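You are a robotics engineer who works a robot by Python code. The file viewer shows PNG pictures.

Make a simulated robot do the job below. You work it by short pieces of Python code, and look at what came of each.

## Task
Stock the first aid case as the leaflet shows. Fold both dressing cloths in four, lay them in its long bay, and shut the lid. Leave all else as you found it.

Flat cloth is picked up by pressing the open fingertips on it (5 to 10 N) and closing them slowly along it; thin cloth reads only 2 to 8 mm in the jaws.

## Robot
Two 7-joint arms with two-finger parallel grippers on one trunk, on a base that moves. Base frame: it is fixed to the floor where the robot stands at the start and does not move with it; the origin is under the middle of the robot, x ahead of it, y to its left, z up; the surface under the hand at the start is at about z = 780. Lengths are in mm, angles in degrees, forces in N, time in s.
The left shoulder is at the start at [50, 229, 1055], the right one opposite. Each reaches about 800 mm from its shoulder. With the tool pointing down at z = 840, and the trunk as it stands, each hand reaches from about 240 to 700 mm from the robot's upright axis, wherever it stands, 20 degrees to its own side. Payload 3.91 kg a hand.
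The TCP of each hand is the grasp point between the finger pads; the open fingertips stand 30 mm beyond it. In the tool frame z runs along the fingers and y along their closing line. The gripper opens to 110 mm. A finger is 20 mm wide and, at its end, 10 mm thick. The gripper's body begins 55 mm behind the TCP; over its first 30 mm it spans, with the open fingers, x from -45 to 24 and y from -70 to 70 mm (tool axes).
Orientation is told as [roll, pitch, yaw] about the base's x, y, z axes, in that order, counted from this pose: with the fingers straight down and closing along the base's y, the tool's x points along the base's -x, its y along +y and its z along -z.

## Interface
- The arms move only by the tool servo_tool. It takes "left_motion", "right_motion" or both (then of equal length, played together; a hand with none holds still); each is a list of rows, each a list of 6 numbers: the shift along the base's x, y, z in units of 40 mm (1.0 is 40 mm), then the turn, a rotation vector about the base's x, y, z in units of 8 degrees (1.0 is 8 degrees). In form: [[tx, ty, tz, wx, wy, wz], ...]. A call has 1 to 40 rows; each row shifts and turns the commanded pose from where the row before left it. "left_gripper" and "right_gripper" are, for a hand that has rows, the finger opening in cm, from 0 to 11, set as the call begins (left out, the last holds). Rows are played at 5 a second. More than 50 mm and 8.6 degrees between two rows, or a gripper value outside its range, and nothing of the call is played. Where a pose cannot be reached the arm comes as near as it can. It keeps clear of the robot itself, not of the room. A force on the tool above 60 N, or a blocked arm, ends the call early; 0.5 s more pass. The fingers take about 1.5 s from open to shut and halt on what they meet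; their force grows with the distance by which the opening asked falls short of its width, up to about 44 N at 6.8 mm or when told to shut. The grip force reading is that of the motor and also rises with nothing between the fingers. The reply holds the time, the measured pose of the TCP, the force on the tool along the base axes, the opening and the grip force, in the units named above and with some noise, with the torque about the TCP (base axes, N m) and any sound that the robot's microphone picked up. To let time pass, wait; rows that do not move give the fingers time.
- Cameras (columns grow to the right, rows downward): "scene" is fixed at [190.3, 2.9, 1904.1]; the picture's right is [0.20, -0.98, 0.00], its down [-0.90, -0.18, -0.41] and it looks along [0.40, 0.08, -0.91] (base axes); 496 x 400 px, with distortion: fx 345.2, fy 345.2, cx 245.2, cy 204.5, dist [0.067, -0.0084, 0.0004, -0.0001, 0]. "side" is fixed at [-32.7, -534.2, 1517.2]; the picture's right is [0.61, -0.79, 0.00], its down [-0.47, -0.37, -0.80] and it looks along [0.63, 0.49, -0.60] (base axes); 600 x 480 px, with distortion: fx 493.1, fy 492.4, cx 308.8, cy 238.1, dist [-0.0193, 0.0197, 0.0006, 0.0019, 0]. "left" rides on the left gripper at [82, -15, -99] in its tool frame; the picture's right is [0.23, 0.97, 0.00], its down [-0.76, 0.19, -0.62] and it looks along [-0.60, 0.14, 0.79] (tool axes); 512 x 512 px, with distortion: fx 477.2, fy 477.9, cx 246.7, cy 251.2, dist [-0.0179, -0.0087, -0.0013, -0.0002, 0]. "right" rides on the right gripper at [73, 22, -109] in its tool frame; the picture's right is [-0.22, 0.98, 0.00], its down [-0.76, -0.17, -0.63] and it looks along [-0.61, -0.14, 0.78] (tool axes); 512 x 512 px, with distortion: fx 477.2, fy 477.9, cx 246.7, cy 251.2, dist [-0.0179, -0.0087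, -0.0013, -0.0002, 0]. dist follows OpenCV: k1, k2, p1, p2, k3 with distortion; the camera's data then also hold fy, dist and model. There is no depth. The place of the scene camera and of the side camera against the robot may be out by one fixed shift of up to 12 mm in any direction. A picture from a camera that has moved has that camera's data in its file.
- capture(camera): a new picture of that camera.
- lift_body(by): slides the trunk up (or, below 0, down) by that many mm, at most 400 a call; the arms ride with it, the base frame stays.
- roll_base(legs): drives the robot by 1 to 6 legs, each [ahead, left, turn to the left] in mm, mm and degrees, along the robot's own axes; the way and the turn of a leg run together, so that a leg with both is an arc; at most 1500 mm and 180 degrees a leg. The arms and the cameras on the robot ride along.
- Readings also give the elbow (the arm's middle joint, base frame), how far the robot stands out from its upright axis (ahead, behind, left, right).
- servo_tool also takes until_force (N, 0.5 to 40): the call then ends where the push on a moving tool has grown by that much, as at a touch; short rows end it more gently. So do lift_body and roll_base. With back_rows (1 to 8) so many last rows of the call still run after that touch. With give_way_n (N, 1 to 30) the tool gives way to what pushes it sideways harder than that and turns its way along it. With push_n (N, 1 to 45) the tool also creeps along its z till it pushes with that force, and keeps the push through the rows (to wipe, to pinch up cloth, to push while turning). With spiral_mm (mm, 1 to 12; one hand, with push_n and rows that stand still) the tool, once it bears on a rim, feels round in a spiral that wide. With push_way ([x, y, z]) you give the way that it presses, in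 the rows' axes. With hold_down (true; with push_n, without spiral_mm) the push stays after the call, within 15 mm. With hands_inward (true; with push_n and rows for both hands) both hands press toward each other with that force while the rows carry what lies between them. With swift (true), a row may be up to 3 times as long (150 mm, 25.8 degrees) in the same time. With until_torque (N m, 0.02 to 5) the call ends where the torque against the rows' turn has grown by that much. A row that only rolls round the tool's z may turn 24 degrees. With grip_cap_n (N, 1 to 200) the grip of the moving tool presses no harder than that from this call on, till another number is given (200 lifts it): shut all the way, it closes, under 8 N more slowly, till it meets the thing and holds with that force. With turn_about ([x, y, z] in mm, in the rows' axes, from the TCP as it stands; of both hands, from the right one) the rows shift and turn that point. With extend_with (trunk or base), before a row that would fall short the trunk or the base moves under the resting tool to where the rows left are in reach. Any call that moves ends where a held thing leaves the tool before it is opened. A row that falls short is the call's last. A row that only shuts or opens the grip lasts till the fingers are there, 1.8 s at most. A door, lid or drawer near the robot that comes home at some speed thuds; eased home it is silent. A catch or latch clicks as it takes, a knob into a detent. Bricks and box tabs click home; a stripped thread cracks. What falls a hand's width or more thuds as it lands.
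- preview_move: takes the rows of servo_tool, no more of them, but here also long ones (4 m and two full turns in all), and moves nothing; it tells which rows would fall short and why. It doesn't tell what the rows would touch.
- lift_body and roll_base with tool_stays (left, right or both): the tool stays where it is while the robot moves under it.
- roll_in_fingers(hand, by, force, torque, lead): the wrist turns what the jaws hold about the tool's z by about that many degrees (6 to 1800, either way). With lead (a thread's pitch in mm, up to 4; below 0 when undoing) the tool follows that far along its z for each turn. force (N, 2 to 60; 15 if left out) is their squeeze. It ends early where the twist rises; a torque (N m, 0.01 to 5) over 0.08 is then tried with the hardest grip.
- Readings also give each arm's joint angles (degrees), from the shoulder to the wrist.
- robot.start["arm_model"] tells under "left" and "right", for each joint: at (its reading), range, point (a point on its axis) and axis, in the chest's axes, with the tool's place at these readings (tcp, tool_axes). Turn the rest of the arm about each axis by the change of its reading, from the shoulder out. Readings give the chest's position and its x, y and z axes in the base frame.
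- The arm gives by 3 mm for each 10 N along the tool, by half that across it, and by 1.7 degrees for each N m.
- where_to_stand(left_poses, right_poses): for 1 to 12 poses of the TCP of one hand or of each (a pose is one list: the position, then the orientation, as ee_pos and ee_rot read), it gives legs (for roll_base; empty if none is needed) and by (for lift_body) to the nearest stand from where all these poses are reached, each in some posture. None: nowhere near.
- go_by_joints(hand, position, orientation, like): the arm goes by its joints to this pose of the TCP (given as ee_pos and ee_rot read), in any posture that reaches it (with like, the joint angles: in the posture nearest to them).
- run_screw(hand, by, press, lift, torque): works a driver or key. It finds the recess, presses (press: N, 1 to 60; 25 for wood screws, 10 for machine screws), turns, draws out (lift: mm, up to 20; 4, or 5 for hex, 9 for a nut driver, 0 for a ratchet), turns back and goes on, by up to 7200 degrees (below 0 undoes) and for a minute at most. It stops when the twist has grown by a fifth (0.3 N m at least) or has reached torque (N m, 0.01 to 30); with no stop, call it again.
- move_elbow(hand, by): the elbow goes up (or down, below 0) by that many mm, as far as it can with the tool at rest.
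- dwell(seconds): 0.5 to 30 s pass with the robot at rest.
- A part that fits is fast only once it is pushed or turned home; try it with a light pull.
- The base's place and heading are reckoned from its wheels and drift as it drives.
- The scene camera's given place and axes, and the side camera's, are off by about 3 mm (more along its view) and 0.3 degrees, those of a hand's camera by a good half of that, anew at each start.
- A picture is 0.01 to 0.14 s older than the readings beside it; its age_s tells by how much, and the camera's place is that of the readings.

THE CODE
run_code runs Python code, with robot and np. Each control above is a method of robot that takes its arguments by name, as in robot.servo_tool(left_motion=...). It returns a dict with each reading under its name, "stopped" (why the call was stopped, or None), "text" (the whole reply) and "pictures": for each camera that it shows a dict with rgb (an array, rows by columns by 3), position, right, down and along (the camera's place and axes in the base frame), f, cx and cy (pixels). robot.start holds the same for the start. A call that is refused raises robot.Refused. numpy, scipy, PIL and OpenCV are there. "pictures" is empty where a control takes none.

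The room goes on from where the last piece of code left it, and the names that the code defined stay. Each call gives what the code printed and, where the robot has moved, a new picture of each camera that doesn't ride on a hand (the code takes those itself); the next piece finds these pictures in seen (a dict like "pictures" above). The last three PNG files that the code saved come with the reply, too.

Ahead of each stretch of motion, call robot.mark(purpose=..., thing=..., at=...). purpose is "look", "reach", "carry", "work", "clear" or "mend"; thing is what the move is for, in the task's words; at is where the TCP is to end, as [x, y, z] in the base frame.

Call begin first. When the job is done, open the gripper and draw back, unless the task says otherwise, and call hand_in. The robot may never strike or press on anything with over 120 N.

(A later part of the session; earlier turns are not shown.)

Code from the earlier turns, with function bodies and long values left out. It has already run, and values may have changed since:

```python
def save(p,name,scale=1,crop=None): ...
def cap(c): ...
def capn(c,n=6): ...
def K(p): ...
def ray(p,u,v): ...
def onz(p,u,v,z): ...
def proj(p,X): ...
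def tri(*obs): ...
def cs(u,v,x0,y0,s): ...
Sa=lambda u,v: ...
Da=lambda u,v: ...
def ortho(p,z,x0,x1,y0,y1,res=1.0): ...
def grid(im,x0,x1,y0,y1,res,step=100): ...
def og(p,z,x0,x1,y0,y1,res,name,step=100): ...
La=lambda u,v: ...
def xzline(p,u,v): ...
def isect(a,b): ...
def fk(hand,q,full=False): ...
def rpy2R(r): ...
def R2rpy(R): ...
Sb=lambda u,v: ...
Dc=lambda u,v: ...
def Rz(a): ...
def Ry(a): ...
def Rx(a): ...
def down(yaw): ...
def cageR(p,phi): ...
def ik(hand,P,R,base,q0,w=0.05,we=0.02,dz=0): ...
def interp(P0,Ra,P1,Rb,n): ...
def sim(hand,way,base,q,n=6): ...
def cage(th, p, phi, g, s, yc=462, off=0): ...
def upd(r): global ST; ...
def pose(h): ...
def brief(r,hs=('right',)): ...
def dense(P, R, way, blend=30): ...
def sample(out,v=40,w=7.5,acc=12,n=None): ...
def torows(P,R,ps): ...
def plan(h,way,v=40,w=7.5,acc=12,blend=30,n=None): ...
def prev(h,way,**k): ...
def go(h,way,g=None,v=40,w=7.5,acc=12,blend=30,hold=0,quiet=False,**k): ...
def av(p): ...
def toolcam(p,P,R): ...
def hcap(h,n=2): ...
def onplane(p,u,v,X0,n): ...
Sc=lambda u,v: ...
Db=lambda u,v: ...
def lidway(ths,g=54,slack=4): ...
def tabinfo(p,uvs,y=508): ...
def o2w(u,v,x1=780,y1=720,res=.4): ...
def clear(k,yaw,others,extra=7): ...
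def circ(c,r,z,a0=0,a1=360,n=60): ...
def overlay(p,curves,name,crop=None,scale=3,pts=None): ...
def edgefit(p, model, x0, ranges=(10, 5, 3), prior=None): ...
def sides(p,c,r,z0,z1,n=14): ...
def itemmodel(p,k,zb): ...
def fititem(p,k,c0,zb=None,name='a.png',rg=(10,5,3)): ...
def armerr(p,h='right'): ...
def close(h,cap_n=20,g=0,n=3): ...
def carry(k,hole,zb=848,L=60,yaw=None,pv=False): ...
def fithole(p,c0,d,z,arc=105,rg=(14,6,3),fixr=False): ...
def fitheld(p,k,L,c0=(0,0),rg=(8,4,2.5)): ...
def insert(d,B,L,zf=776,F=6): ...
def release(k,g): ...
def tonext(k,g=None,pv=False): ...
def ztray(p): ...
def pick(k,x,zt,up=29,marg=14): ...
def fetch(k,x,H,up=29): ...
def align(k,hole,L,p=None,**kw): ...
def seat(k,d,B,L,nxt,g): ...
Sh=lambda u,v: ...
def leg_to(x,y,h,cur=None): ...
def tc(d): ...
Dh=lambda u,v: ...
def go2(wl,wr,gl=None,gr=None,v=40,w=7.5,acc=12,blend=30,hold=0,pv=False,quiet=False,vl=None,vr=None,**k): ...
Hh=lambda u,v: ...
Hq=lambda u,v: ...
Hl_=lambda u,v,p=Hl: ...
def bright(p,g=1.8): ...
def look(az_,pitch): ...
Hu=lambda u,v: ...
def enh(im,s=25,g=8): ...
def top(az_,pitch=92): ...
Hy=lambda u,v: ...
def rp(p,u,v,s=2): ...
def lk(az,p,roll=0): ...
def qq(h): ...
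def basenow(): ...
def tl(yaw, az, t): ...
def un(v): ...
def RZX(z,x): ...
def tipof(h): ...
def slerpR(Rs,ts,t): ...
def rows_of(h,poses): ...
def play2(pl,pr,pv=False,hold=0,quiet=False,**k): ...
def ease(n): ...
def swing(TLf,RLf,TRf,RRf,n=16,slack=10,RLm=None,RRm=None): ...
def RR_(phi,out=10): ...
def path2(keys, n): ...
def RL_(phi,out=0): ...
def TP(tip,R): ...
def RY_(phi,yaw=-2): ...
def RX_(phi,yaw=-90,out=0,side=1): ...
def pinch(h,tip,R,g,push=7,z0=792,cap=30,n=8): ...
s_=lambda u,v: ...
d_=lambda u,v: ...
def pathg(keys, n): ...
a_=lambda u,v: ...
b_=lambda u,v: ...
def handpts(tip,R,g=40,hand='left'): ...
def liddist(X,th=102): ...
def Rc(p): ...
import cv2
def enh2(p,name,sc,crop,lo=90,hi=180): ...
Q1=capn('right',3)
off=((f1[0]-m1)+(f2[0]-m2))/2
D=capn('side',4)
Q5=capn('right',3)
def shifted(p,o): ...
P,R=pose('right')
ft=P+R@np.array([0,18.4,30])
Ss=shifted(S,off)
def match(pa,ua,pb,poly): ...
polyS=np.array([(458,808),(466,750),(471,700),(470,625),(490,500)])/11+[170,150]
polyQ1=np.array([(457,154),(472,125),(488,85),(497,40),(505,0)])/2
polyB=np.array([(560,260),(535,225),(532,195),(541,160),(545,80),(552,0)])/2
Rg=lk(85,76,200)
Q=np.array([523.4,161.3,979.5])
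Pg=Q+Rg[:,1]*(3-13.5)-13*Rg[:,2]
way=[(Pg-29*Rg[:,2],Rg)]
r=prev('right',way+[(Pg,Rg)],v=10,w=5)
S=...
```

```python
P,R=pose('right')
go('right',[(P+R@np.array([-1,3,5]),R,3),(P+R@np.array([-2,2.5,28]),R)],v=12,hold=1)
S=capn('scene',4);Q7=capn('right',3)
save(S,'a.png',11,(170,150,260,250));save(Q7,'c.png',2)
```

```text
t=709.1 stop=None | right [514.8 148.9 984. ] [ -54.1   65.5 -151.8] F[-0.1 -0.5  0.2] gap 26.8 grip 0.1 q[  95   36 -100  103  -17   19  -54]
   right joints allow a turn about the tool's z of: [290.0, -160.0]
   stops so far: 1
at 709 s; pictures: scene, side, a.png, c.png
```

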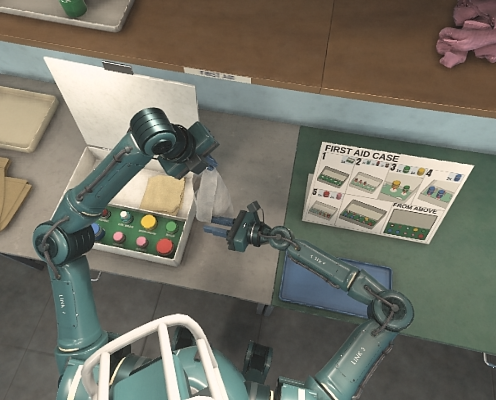

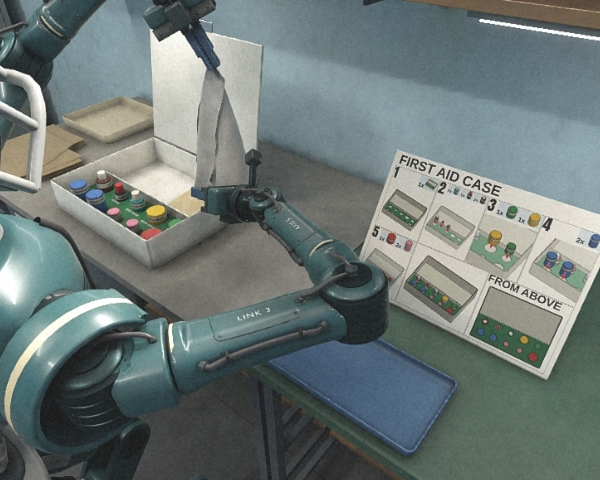

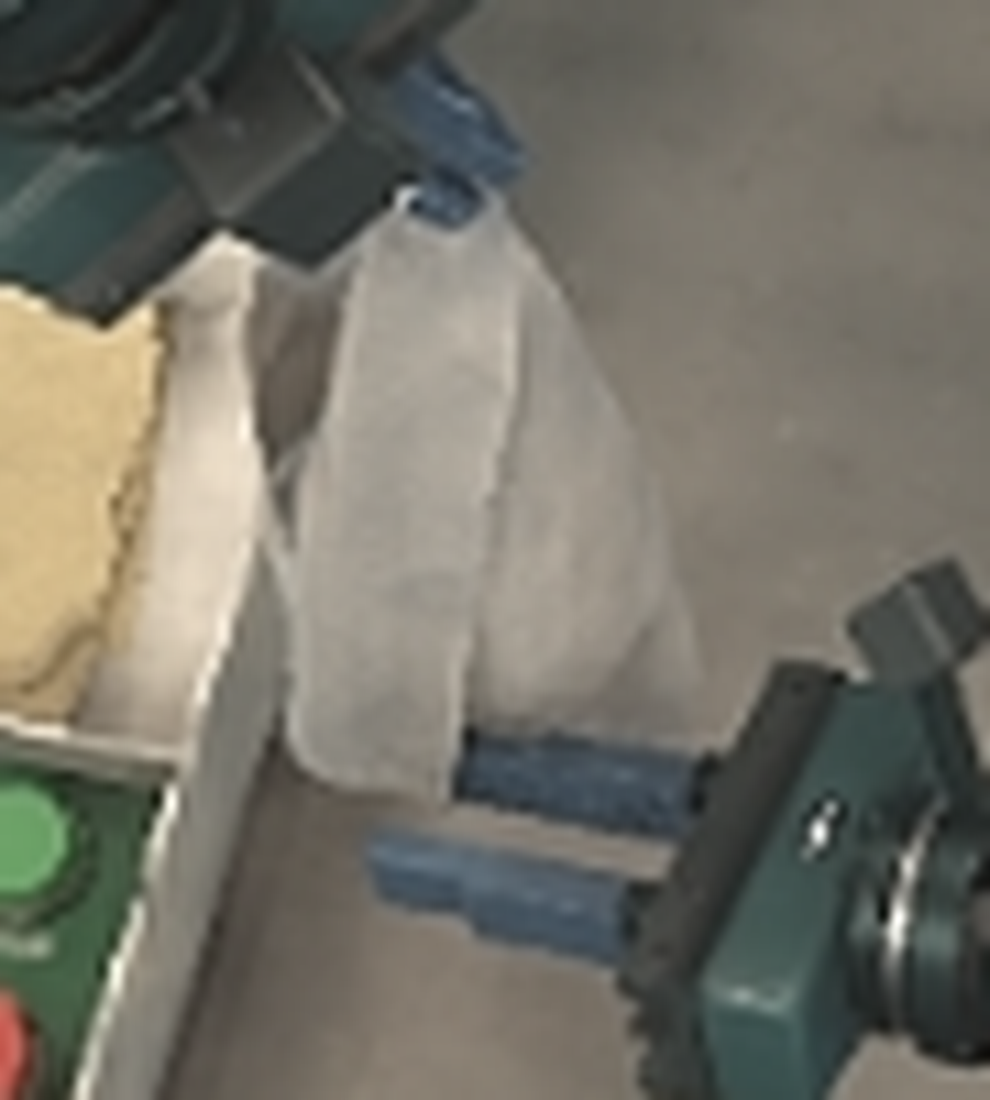

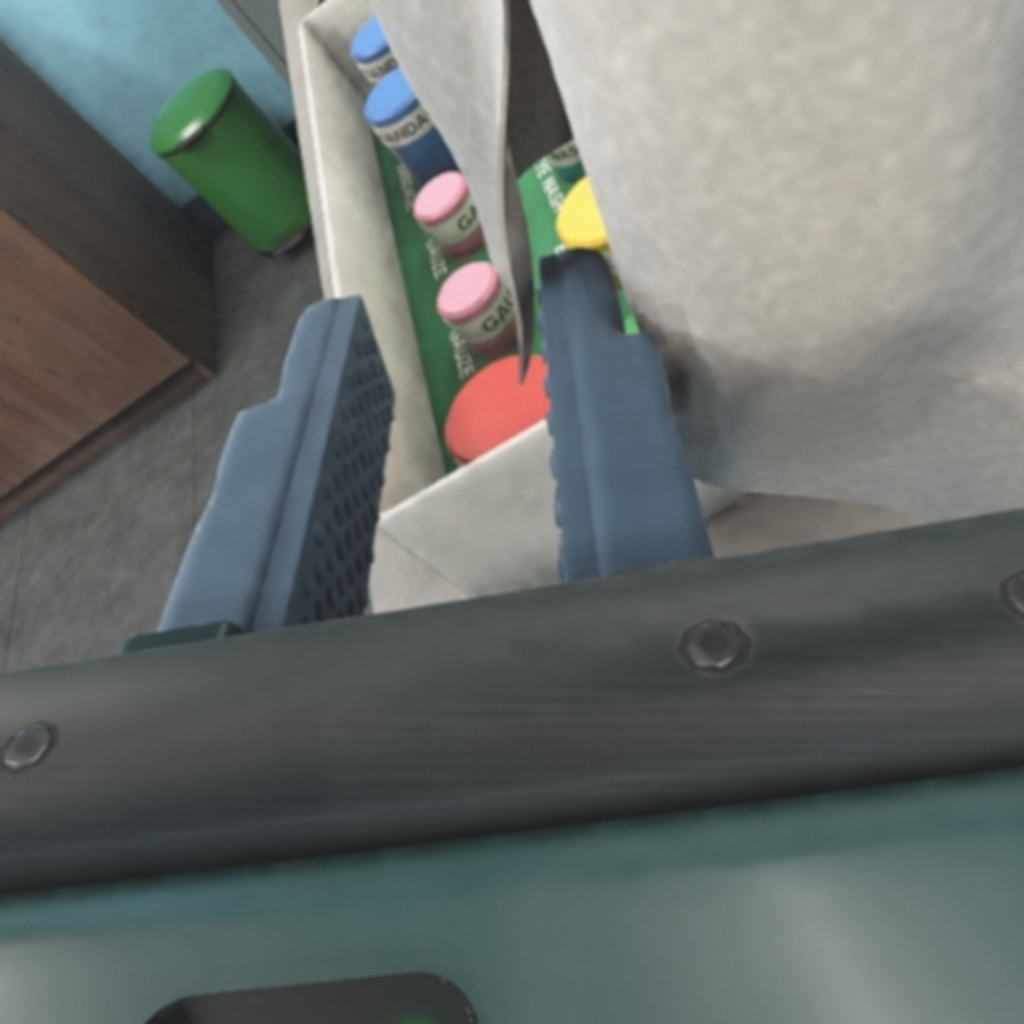

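```python
P,R=pose('right')
Ec=tri((shifted(S,off),170+449/11,150+803/11),(Q7,261,191));print(Ec,R.T@(Ec[0]-P))
go('right',[(P+R@np.array([0,1,6]),R)],g=14,v=6,quiet=True)
close('right',30,0,4)
S=capn('scene',4);Q8=capn('right',3)
save(S,'a.png',11,(170,150,260,250));save(Q8,'c.png',2)
print(np.linalg.norm(tipof('left')-tipof('right')))
```

```text
(array([520.3, 164.8, 972.8]), [0.6, 0.6]) [-5.   6.1 18.5]
t=711.2 stop=None | right [516.  154.7 982. ] [ -54.1   65.5 -151.8] F[-0.2 -0.2  0.4] gap 1.8 grip 27.1 q[  95   35 -100  102  -18   18  -54]
   right joints allow a turn about the tool's z of: [290.0, -160.0]
   stops so far: 1
257.9824578830717
at 711 s; pictures: scene, side, a.png, c.png
```

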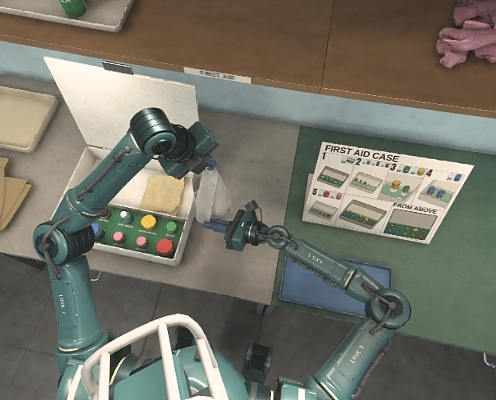

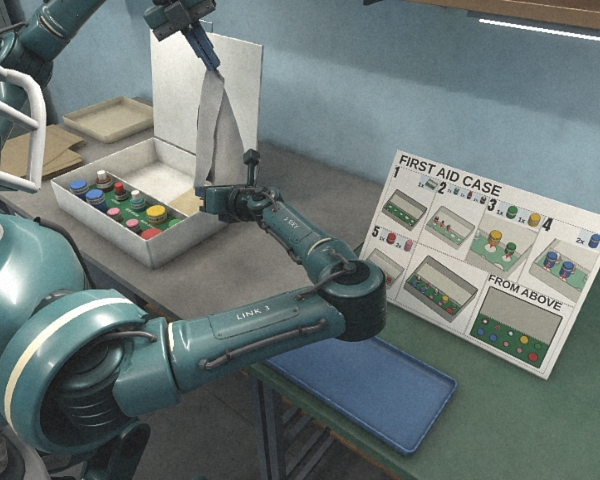

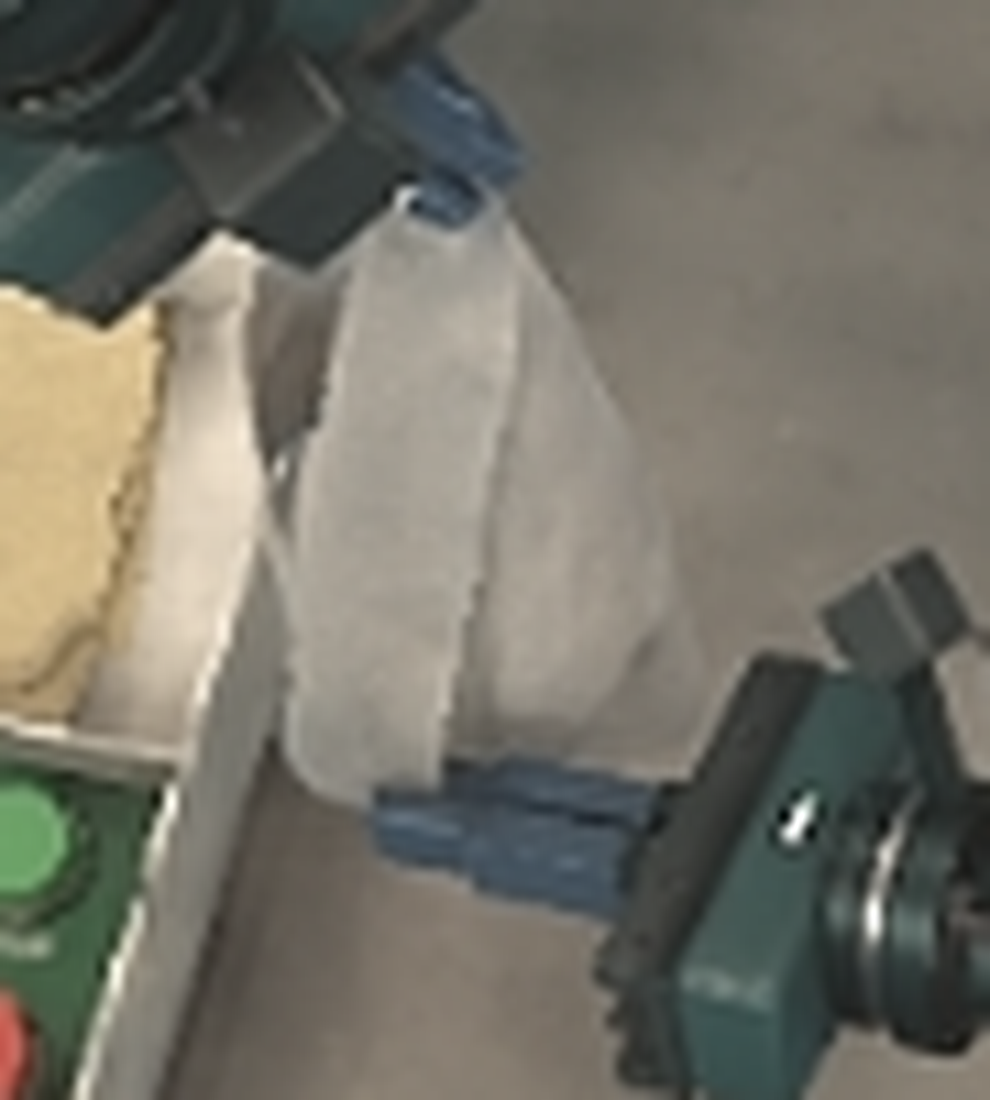

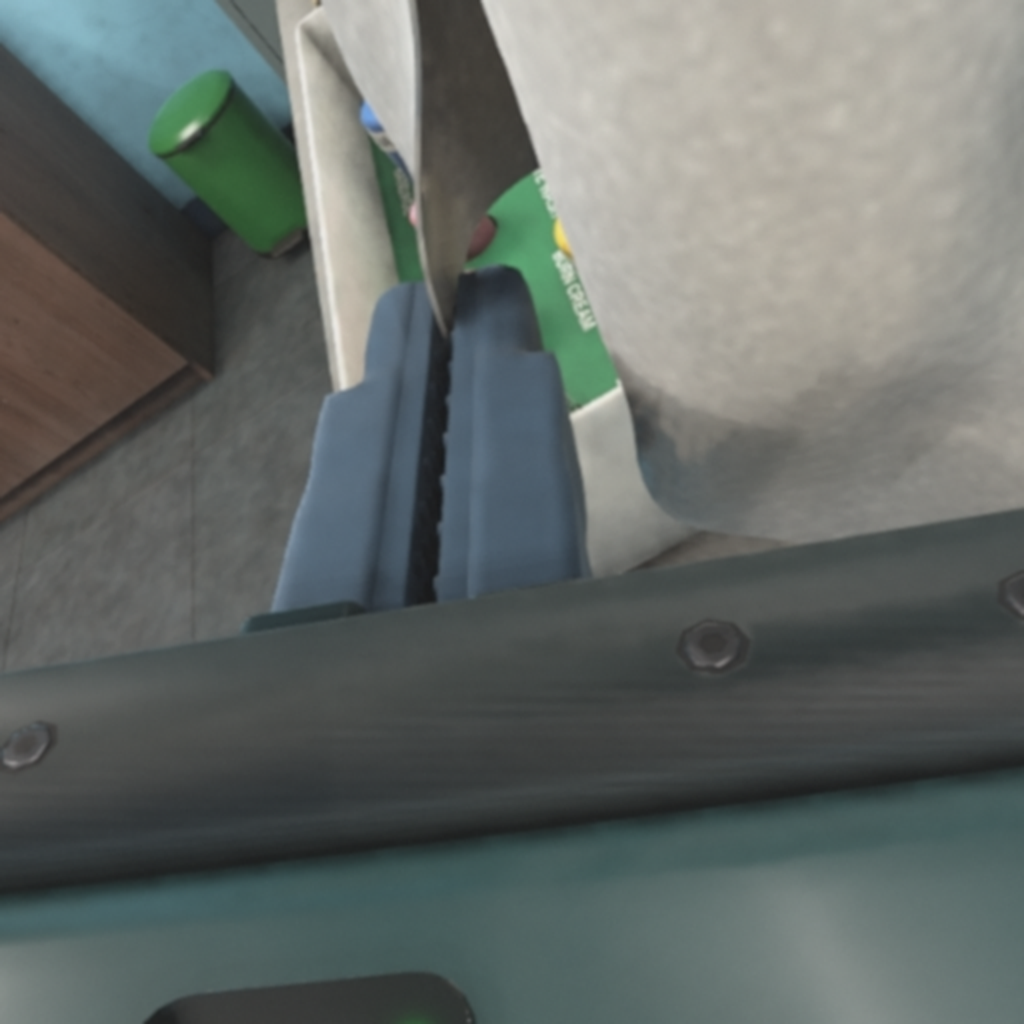

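```python
def RL_(phi,out=6): return Ry(-phi)@tl(-90,90,out)
pl,pr=swing([405,197,1085],RL_(8),[405,-41,1085],RR_(8,8),n=20,slack=14)
print([round(float(np.linalg.norm((a[0]+30*a[1][:,2]+8*a[1][:,0])-(b[0]+22*b[1][:,2]+10*b[1][:,0])))) for a,b in zip(pl,pr)])
P,R=pose('right');PL,RL=pose('left');print(np.linalg.norm((PL+30*RL[:,2]+8*RL[:,0])-(P+22*R[:,2]+10*R[:,0])))
r=play2(pl,pr,pv=True)
```

```text
[245, 243, 241, 239, 237, 234, 233, 231, 230, 229, 229, 229, 230, 231, 232, 233, 234, 236, 237, 237]
246.6401508814975
20 [17.6  4.6] every row is in reach
at 711 s; pictures: scene, side
```

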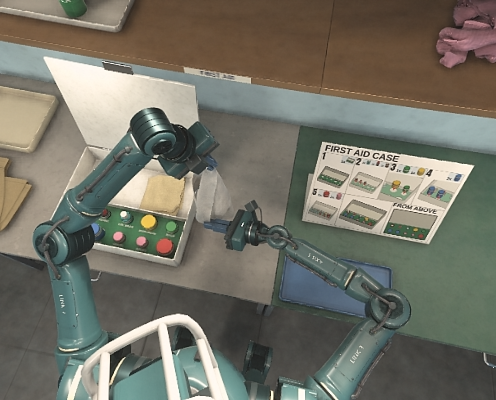

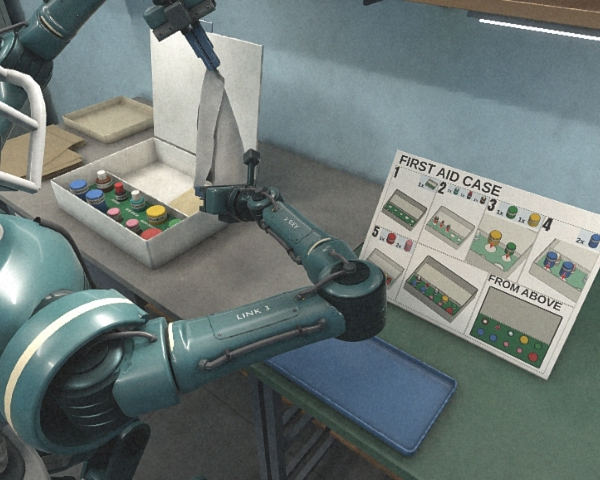

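```python
robot.mark(purpose='work',thing='white dressing cloth, spreading it',at=list(pr[-1][0]))
play2(pl,pr,hold=2)
S=capn('scene',4);D=capn('side',4)
save(D,'b.png',4,(90,100,340,380));save(capn('left',2),'a.png',1.4);save(capn('right',2),'c.png',1.4)
```

```text
t=716.0 stop=None | left [ 400.7  193.4 1114.3] [  8.1   5.6 -89.3] F[ 2.7 -3.1  1. ] gap 1.6 grip 26.8 q[ 135   30  -93  106  124 -101  -13] | right [ 400.9  -45.5 1115.2] [  8.1   7.8 -89. ] F[ 0.   1.3 -0.4] gap 1.8 grip 26.8 q[ 151   42 -113  112  -46   84  -28]
   left joints allow a turn about the tool's z of: [160.0, -210.0]
   right joints allow a turn about the tool's z of: [210.0, -160.0]
   stops so far: 1
at 717 s; pictures: scene, side, b.png, a.png, c.png
```

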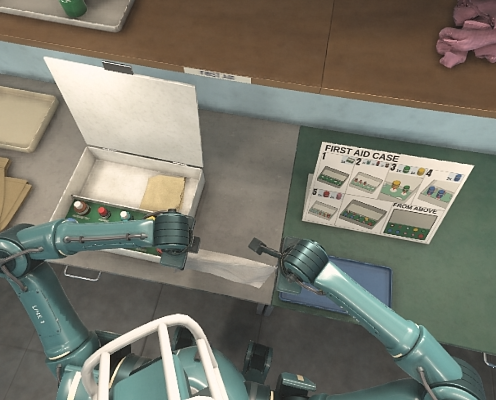

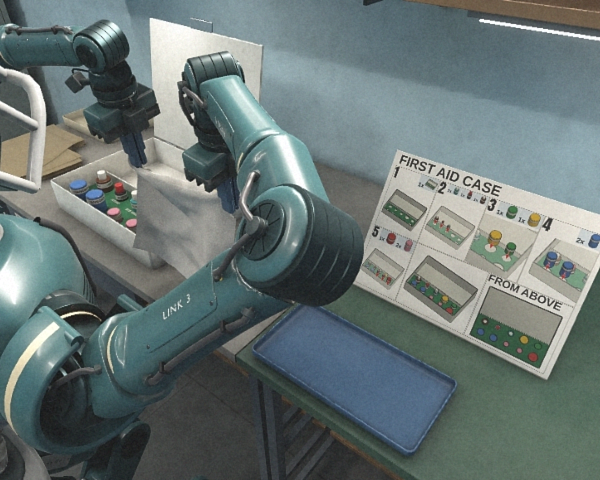

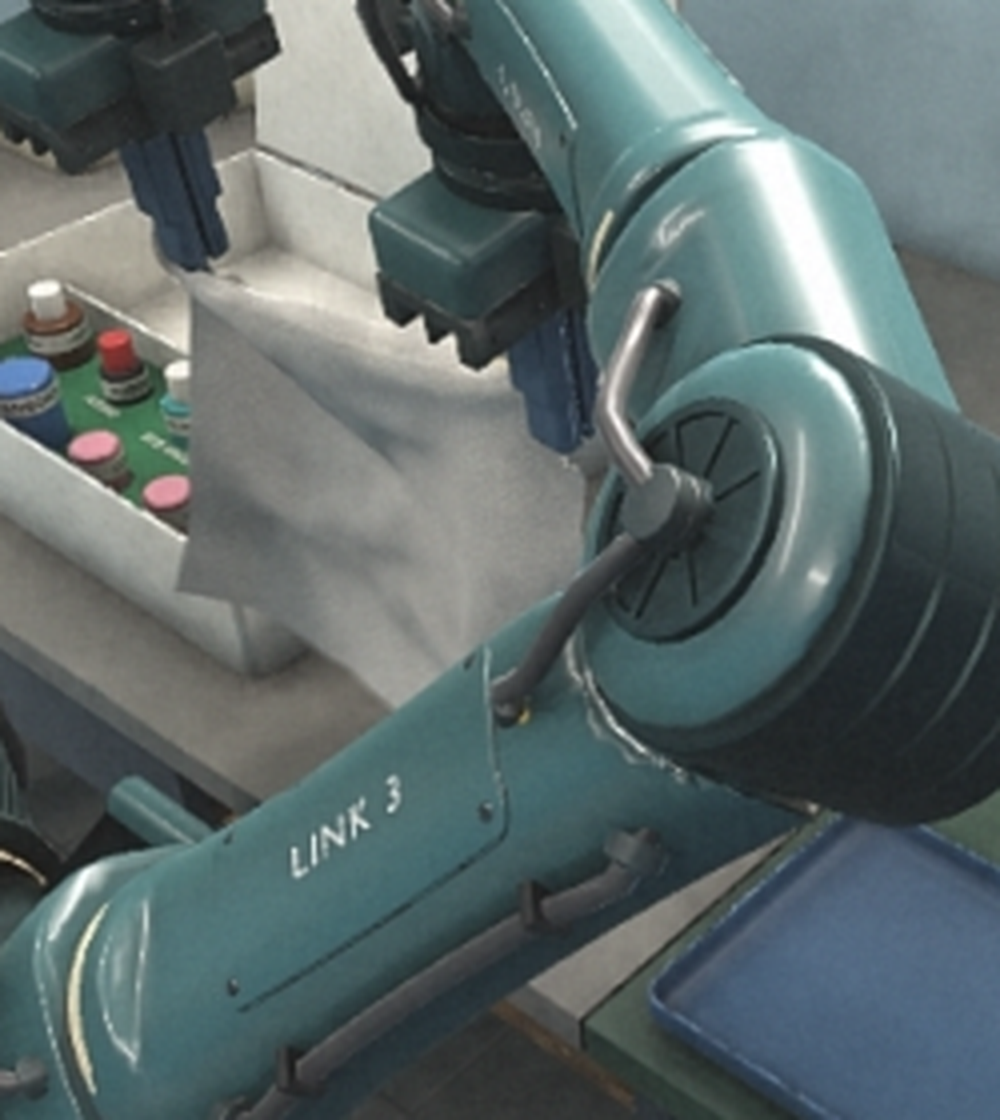

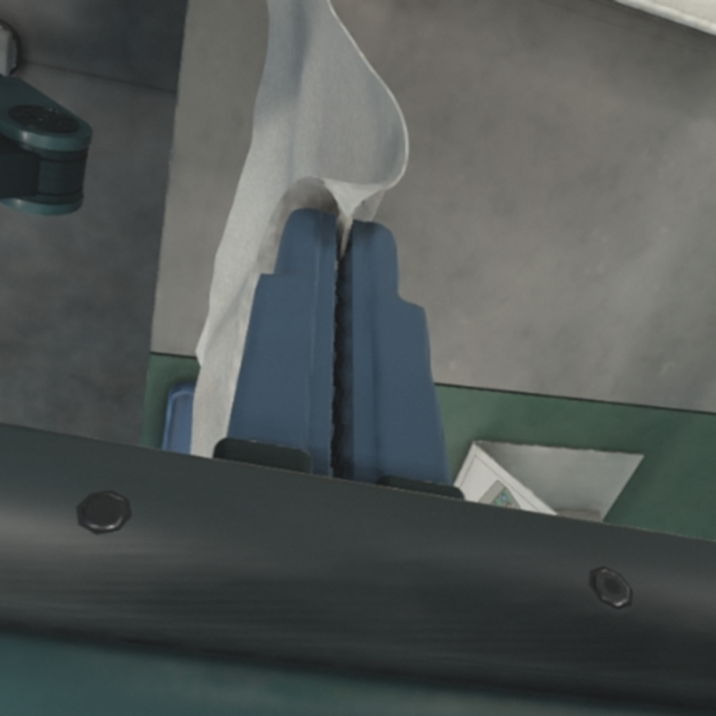

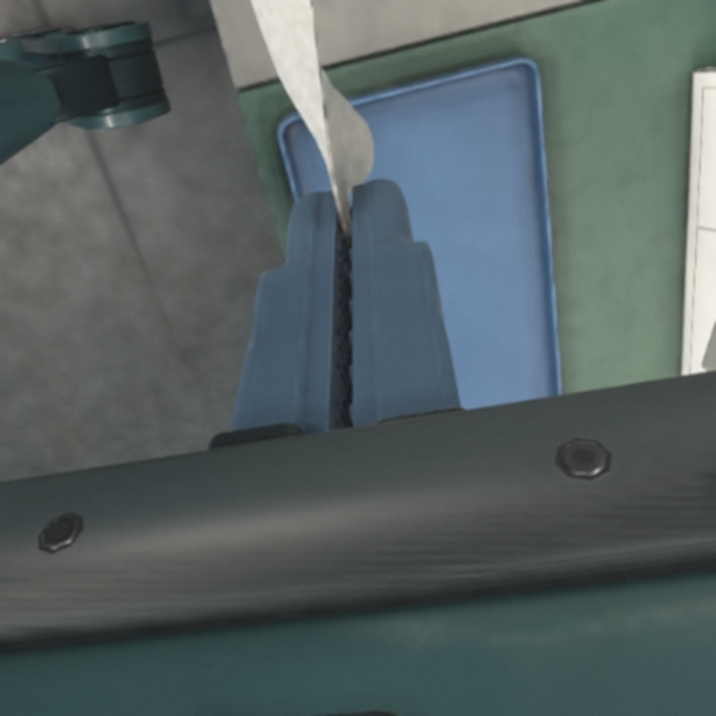

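```python
S=capn('scene',6);D=capn('side',6)
save(S,'a.png',8,(165,225,300,305));save(D,'b.png',12,(120,145,200,200))
print(tipof('left'),tipof('right'))
for x in (380,395,410): X=onplane(D,90+180/4,100+590/4,np.array([x,0,0.]),np.array([1,0,0.])) if False else None
o,d=ray(D,90+180/4,100+590/4)
for x in (370,385,400,415): print(o+d*(x-o[0])/d[0],proj(S,o+d*(x-o[0])/d[0]))
save(capn('left',3),'c.png',4,(120,40,380,260))
```

```text
[ 404.9  196.3 1084.7] [ 405.1  -41.4 1085.8]
[370.  225.1 906.3] [181.9 275.8]
[385.  253.4 883.6] [175.4 270.7]
[400.  281.7 860.8] [169.2 265.9]
[415.  310.  838.1] [163.3 261.3]
at 717 s; pictures: a.png, b.png, c.png
```

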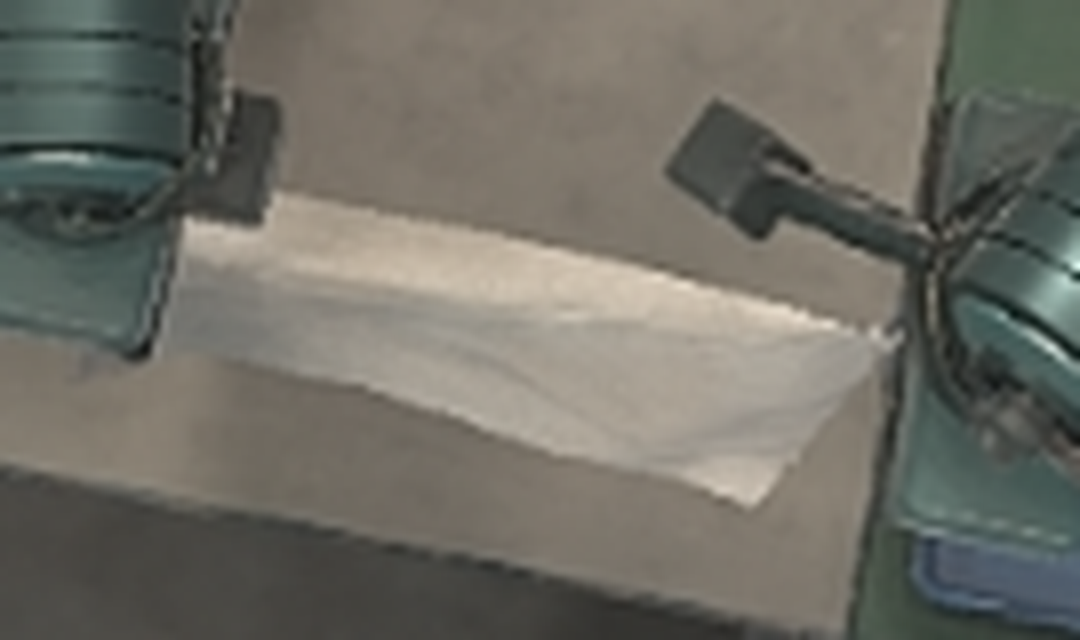

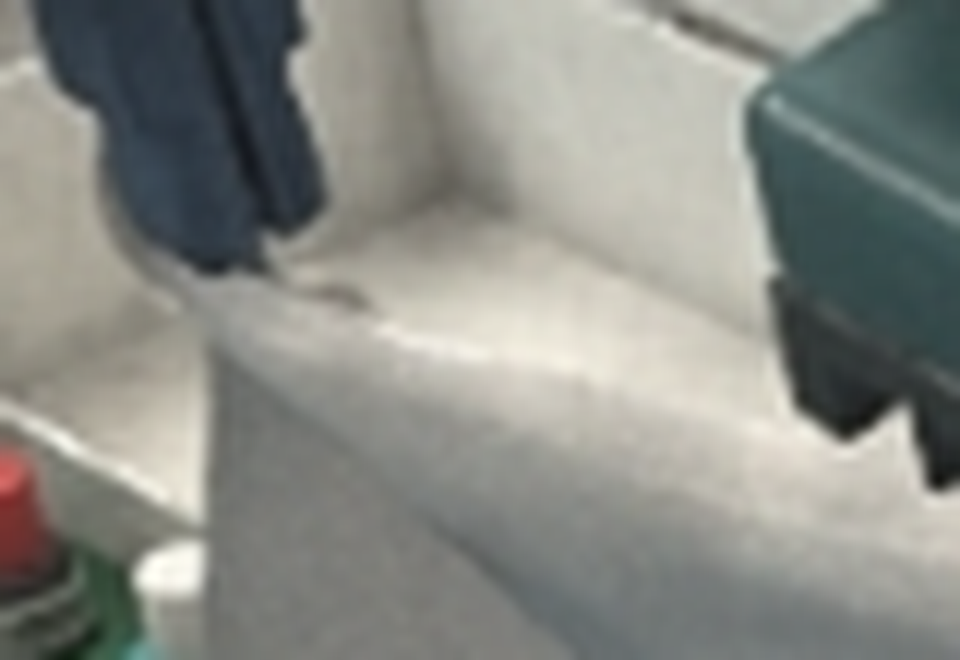

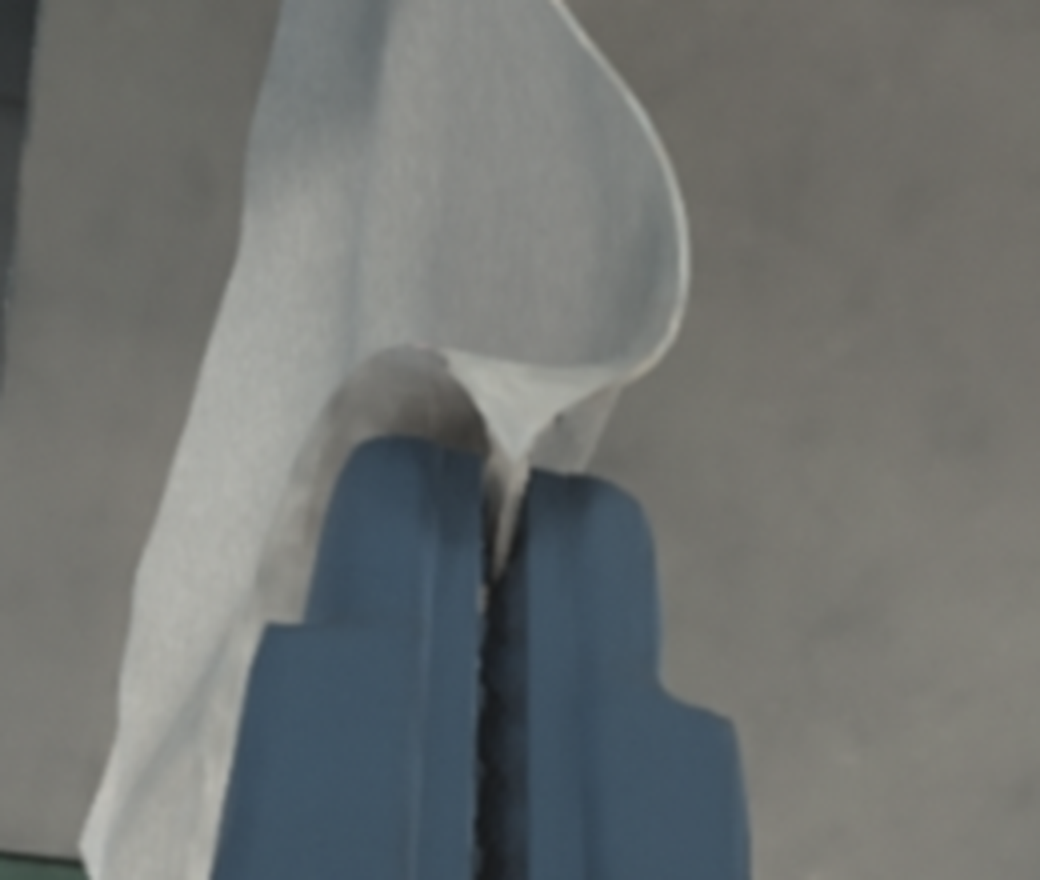

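```python
keys=[([402,190,1060],look(0,32),[397,-46,1056],RR_(12,8))]
pl,pr=pathg(keys,15)
r=play2(pl,pr,pv=True)
if 'every row' in r['text']:
    robot.mark(purpose='work',thing='white dressing cloth, laying it out',at=list(pr[-1][0]))
    play2(pl,pr,hold=2)
    S=capn('scene',4);D=capn('side',4)
    save(D,'b.png',4,(90,100,340,380));save(capn('left',2),'a.png',1.4);save(S,'c.png',8,(165,225,300,305))
```

```text
15 [2.8 7.8] every row is in reach
t=720.6 stop=None | left [ 386.3  190.3 1085.2] [ -0.3 -31.5   0.4] F[-3.2  0.7 -1.5] gap 1.6 grip 27.0 q[ 152   34 -106  128  111  -77   89] | right [ 390.7  -50.3 1084.8] [ 12.2   7.8 -88.1] F[0.1 1.  0.1] gap 1.8 grip 26.6 q[ 149   47 -111  121  -53   80  -24]
   left joints allow a turn about the tool's z of: [260.0, -90.0]
   right joints allow a turn about the tool's z of: [210.0, -160.0]
   stops so far: 1
at 721 s; pictures: scene, side, b.png, a.png, c.png
```

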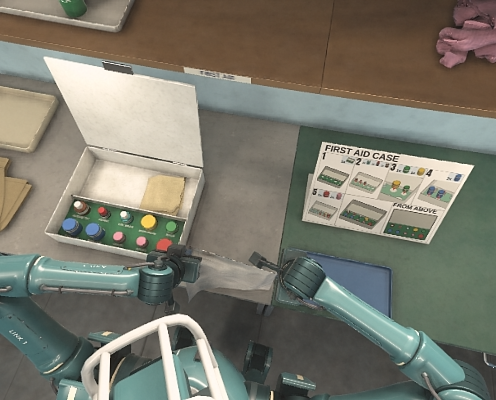

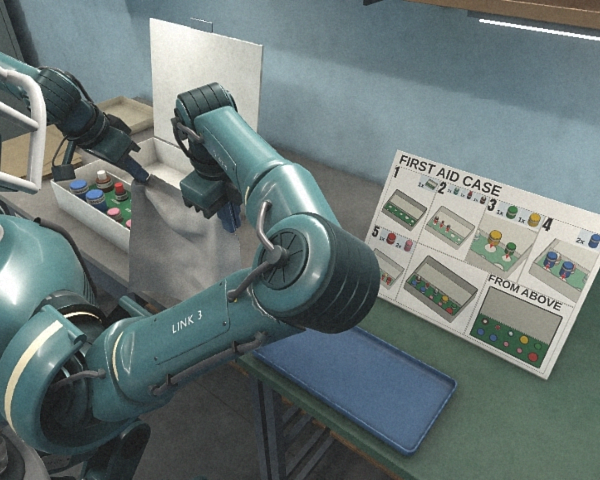

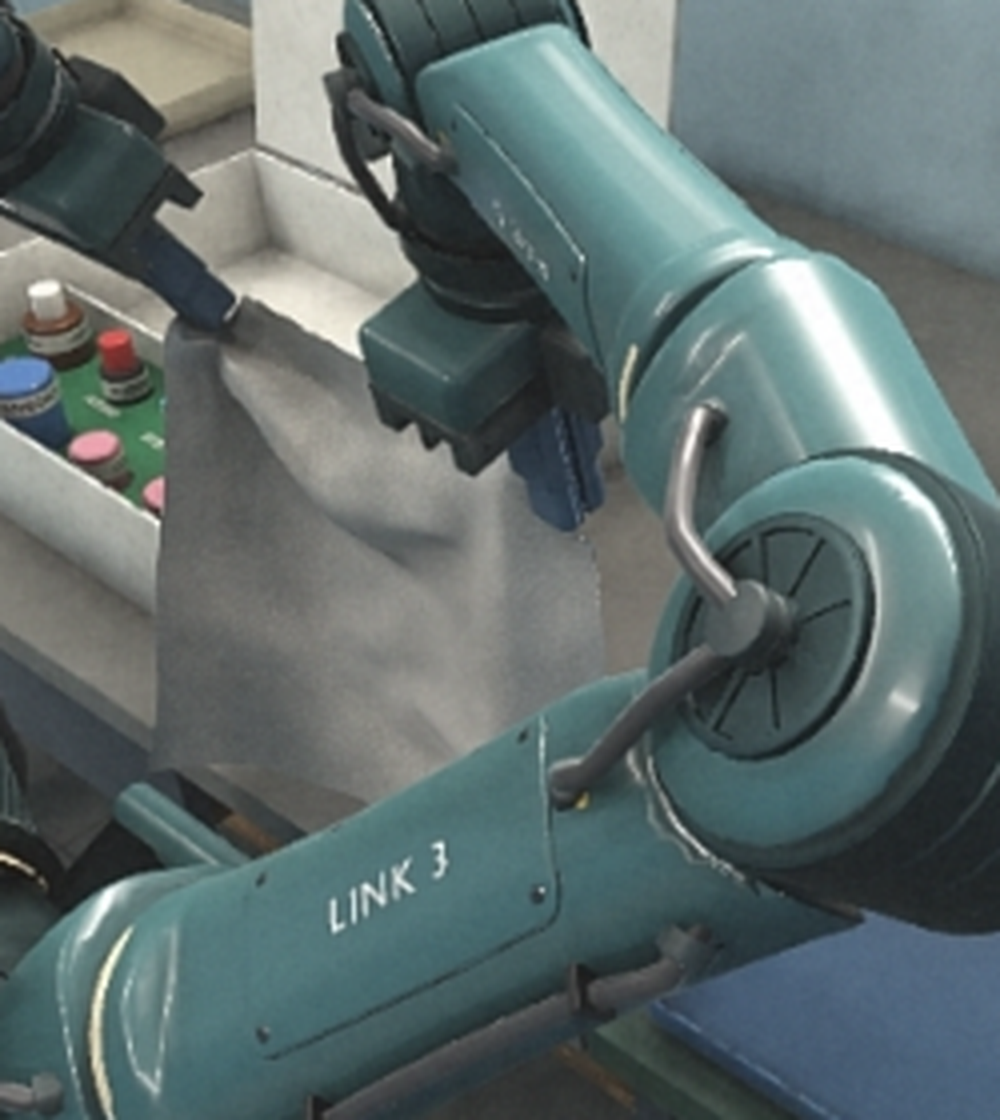

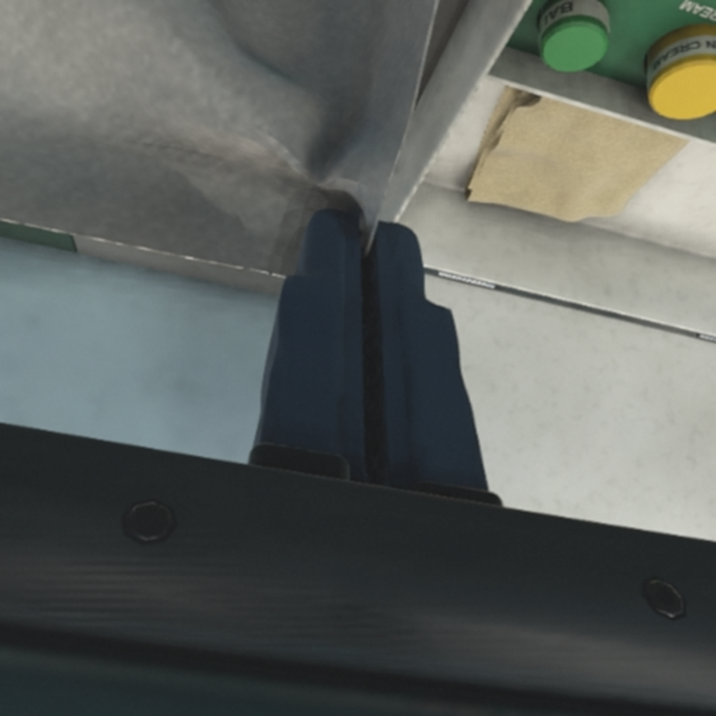

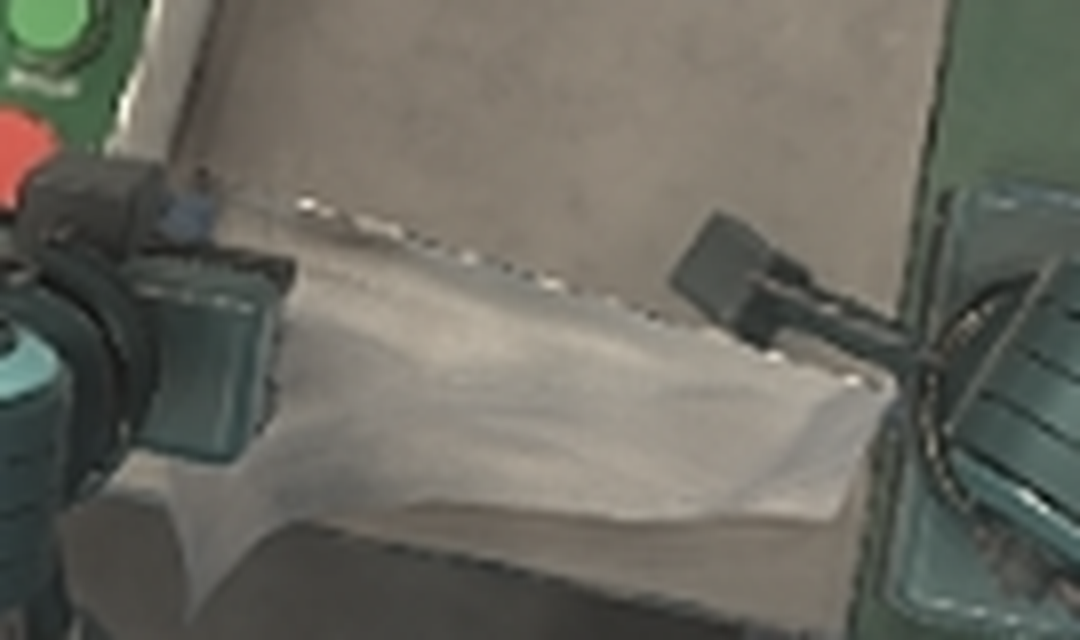

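```python
print(tri((D,90+152/4,100+770/4),(S,165+190/8,225+620/8)))
def LL(phi): return look(0,phi)
keys=[([424,190,1030],LL(32),[420,-46,1026],RR_(14,8)),
      ([480,190,980],LL(32),[476,-46,977],RR_(17,8)),
      ([568,190,910],LL(30),[565,-46,908],RR_(22,8)),
      ([643,190,856],LL(28),[640,-46,854],RR_(26,8)),
      ([694,190,830],LL(26),[692,-46,826],RR_(28,8))]
pl,pr=pathg(keys,24)
print(min(liddist(handpts(p+30*R[:,2],R,2))[1] for p,R in pl))
r=play2(pl,pr,pv=True)
if 'every row' in r['text']:
    play2(pl,pr,hold=1)
    S=capn('scene',4);D=capn('side',4)
    save(D,'b.png',4,(130,150,400,380));og(S,787,340,780,-140,300,0.5,'a.png',50)
```

```text
(array([312.2, 197.2, 839.6]), [2.9, 2.9])
28
24 [19.6  0.9] every row is in reach
t=726.0 stop=None | left [680.7 189.6 857.4] [  0.4 -26.1  -0.5] F[-2.7  0.8 -1.5] gap 1.6 grip 27.2 q[ 106   15 -122   73   90  -54   60] | right [678.1 -49.9 852.4] [ 27.9   6.8 -85.9] F[-0.3  1.   0.5] gap 1.8 grip 26.7 q[ 108   26 -125   79  -86   43  -38]
   left joints allow a turn about the tool's z of: [230.0, -110.0]
   right joints allow a turn about the tool's z of: [210.0, -130.0]
   stops so far: 1
at 726 s; pictures: scene, side, b.png, a.png
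```

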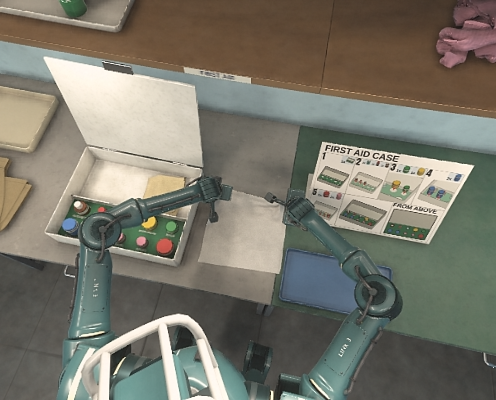

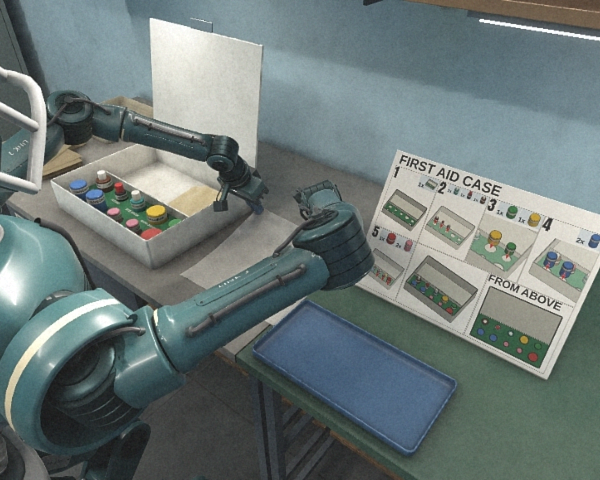

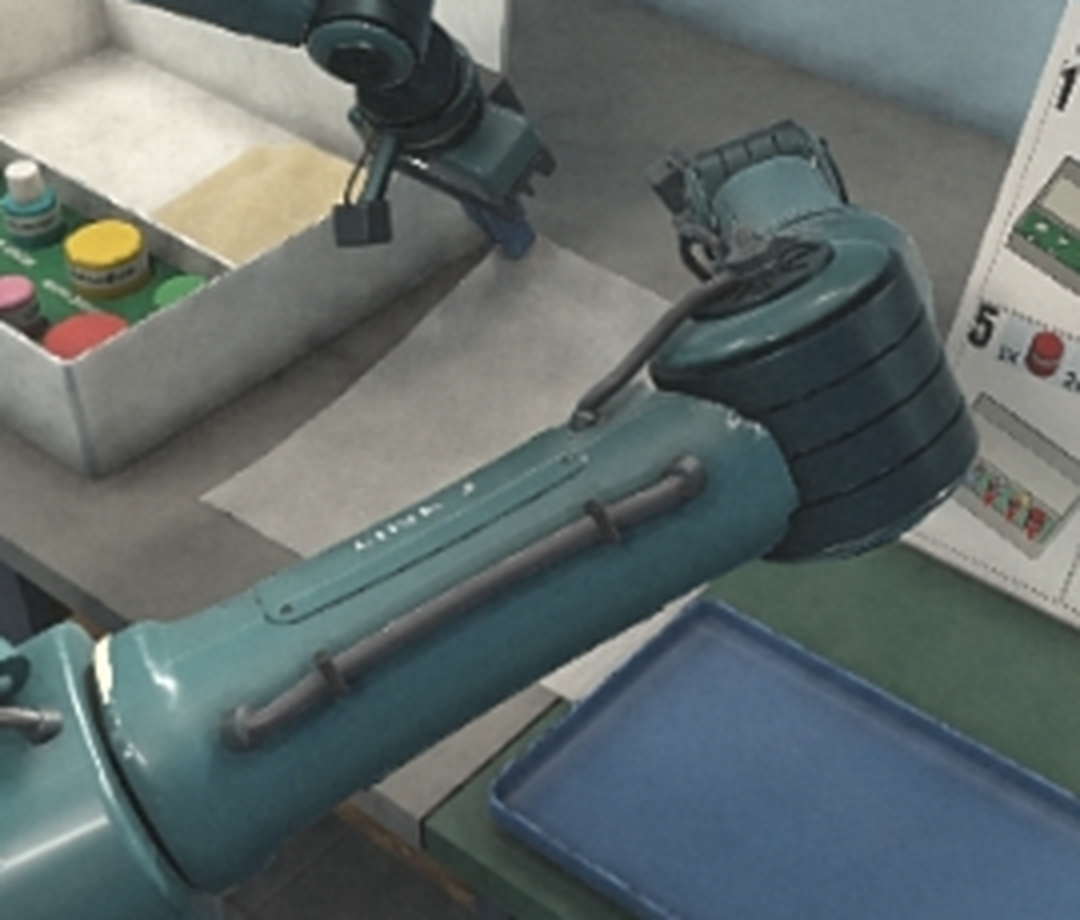

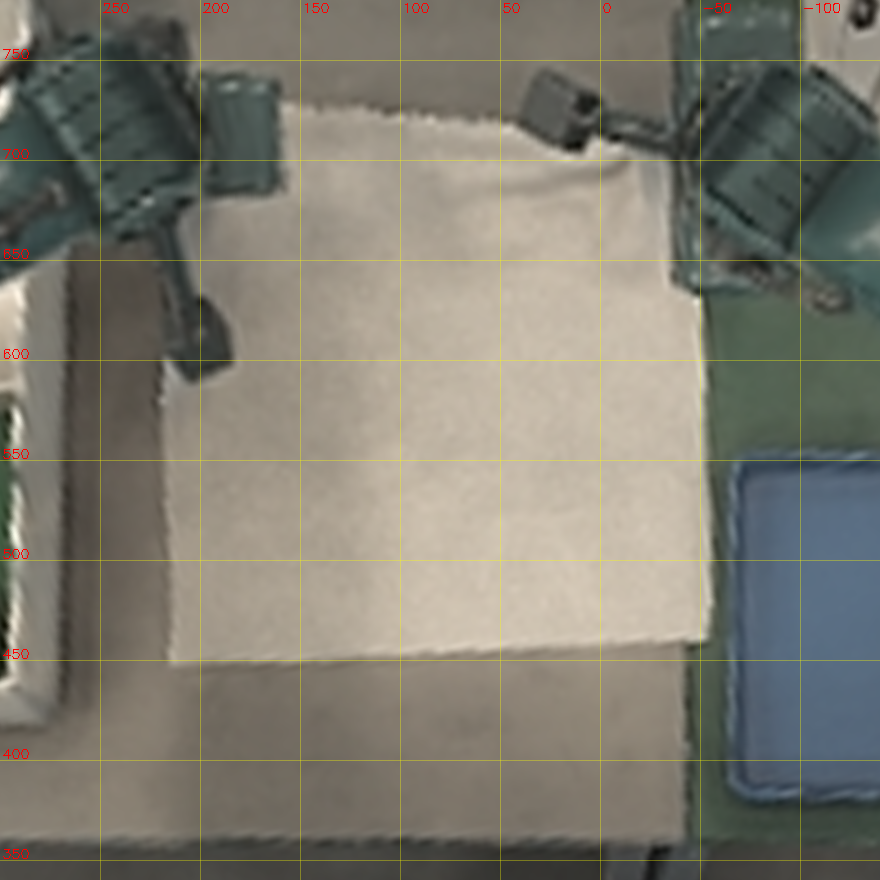

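```python
keys=[([672,190,864],tl(-35,0,20),[674,-47,862],RR_(28,8)),
      ([610,188,882],tl(-85,0,12),[615,-48,880],RR_(28,8)),
      ([540,191,862],tl(-135,0,5),[548,-49,860],RR_(30,7)),
      ([484,193,815],tl(-180,0,0),[497,-50,813],RR_(33,6))]
pl,pr=pathg(keys,34)
print(min(liddist(handpts(p+30*R[:,2],R,2))[1] for p,R in pl))
r=play2(pl,pr,pv=True)
if 'every row' in r['text']:
    robot.mark(purpose='work',thing='white dressing cloth, first fold',at=[468,-54,820])
    play2(pl,pr,hold=1)
    S=capn('scene',4);D=capn('side',4)
    save(D,'b.png',4,(130,150,400,380));og(S,787,340,780,-140,300,0.5,'a.png',50)
    save(capn('left',2),'c.png',1.5)
```

```text
32
34 [9.3 7.1] every row is in reach
t=733.3 stop=None | left [484.1 192.7 846.1] [   0.6   -0.2 -179.9] F[ 5.3 -7.   1.9] gap 1.6 grip 27.1 q[ 105   30 -111  104  100  -73 -109] | right [480.7 -52.3 838.2] [ 33.4   5.3 -86.8] F[-0.5  4.5 -0.4] gap 1.8 grip 27.0 q[ 111   44 -126  131 -130   59    9]
   left joints allow a turn about the tool's z of: [60.0, -290.0]
   right joints allow a turn about the tool's z of: [180.0, -200.0]
   stops so far: 1
at 733 s; pictures: scene, side, b.png, a.png, c.png
```

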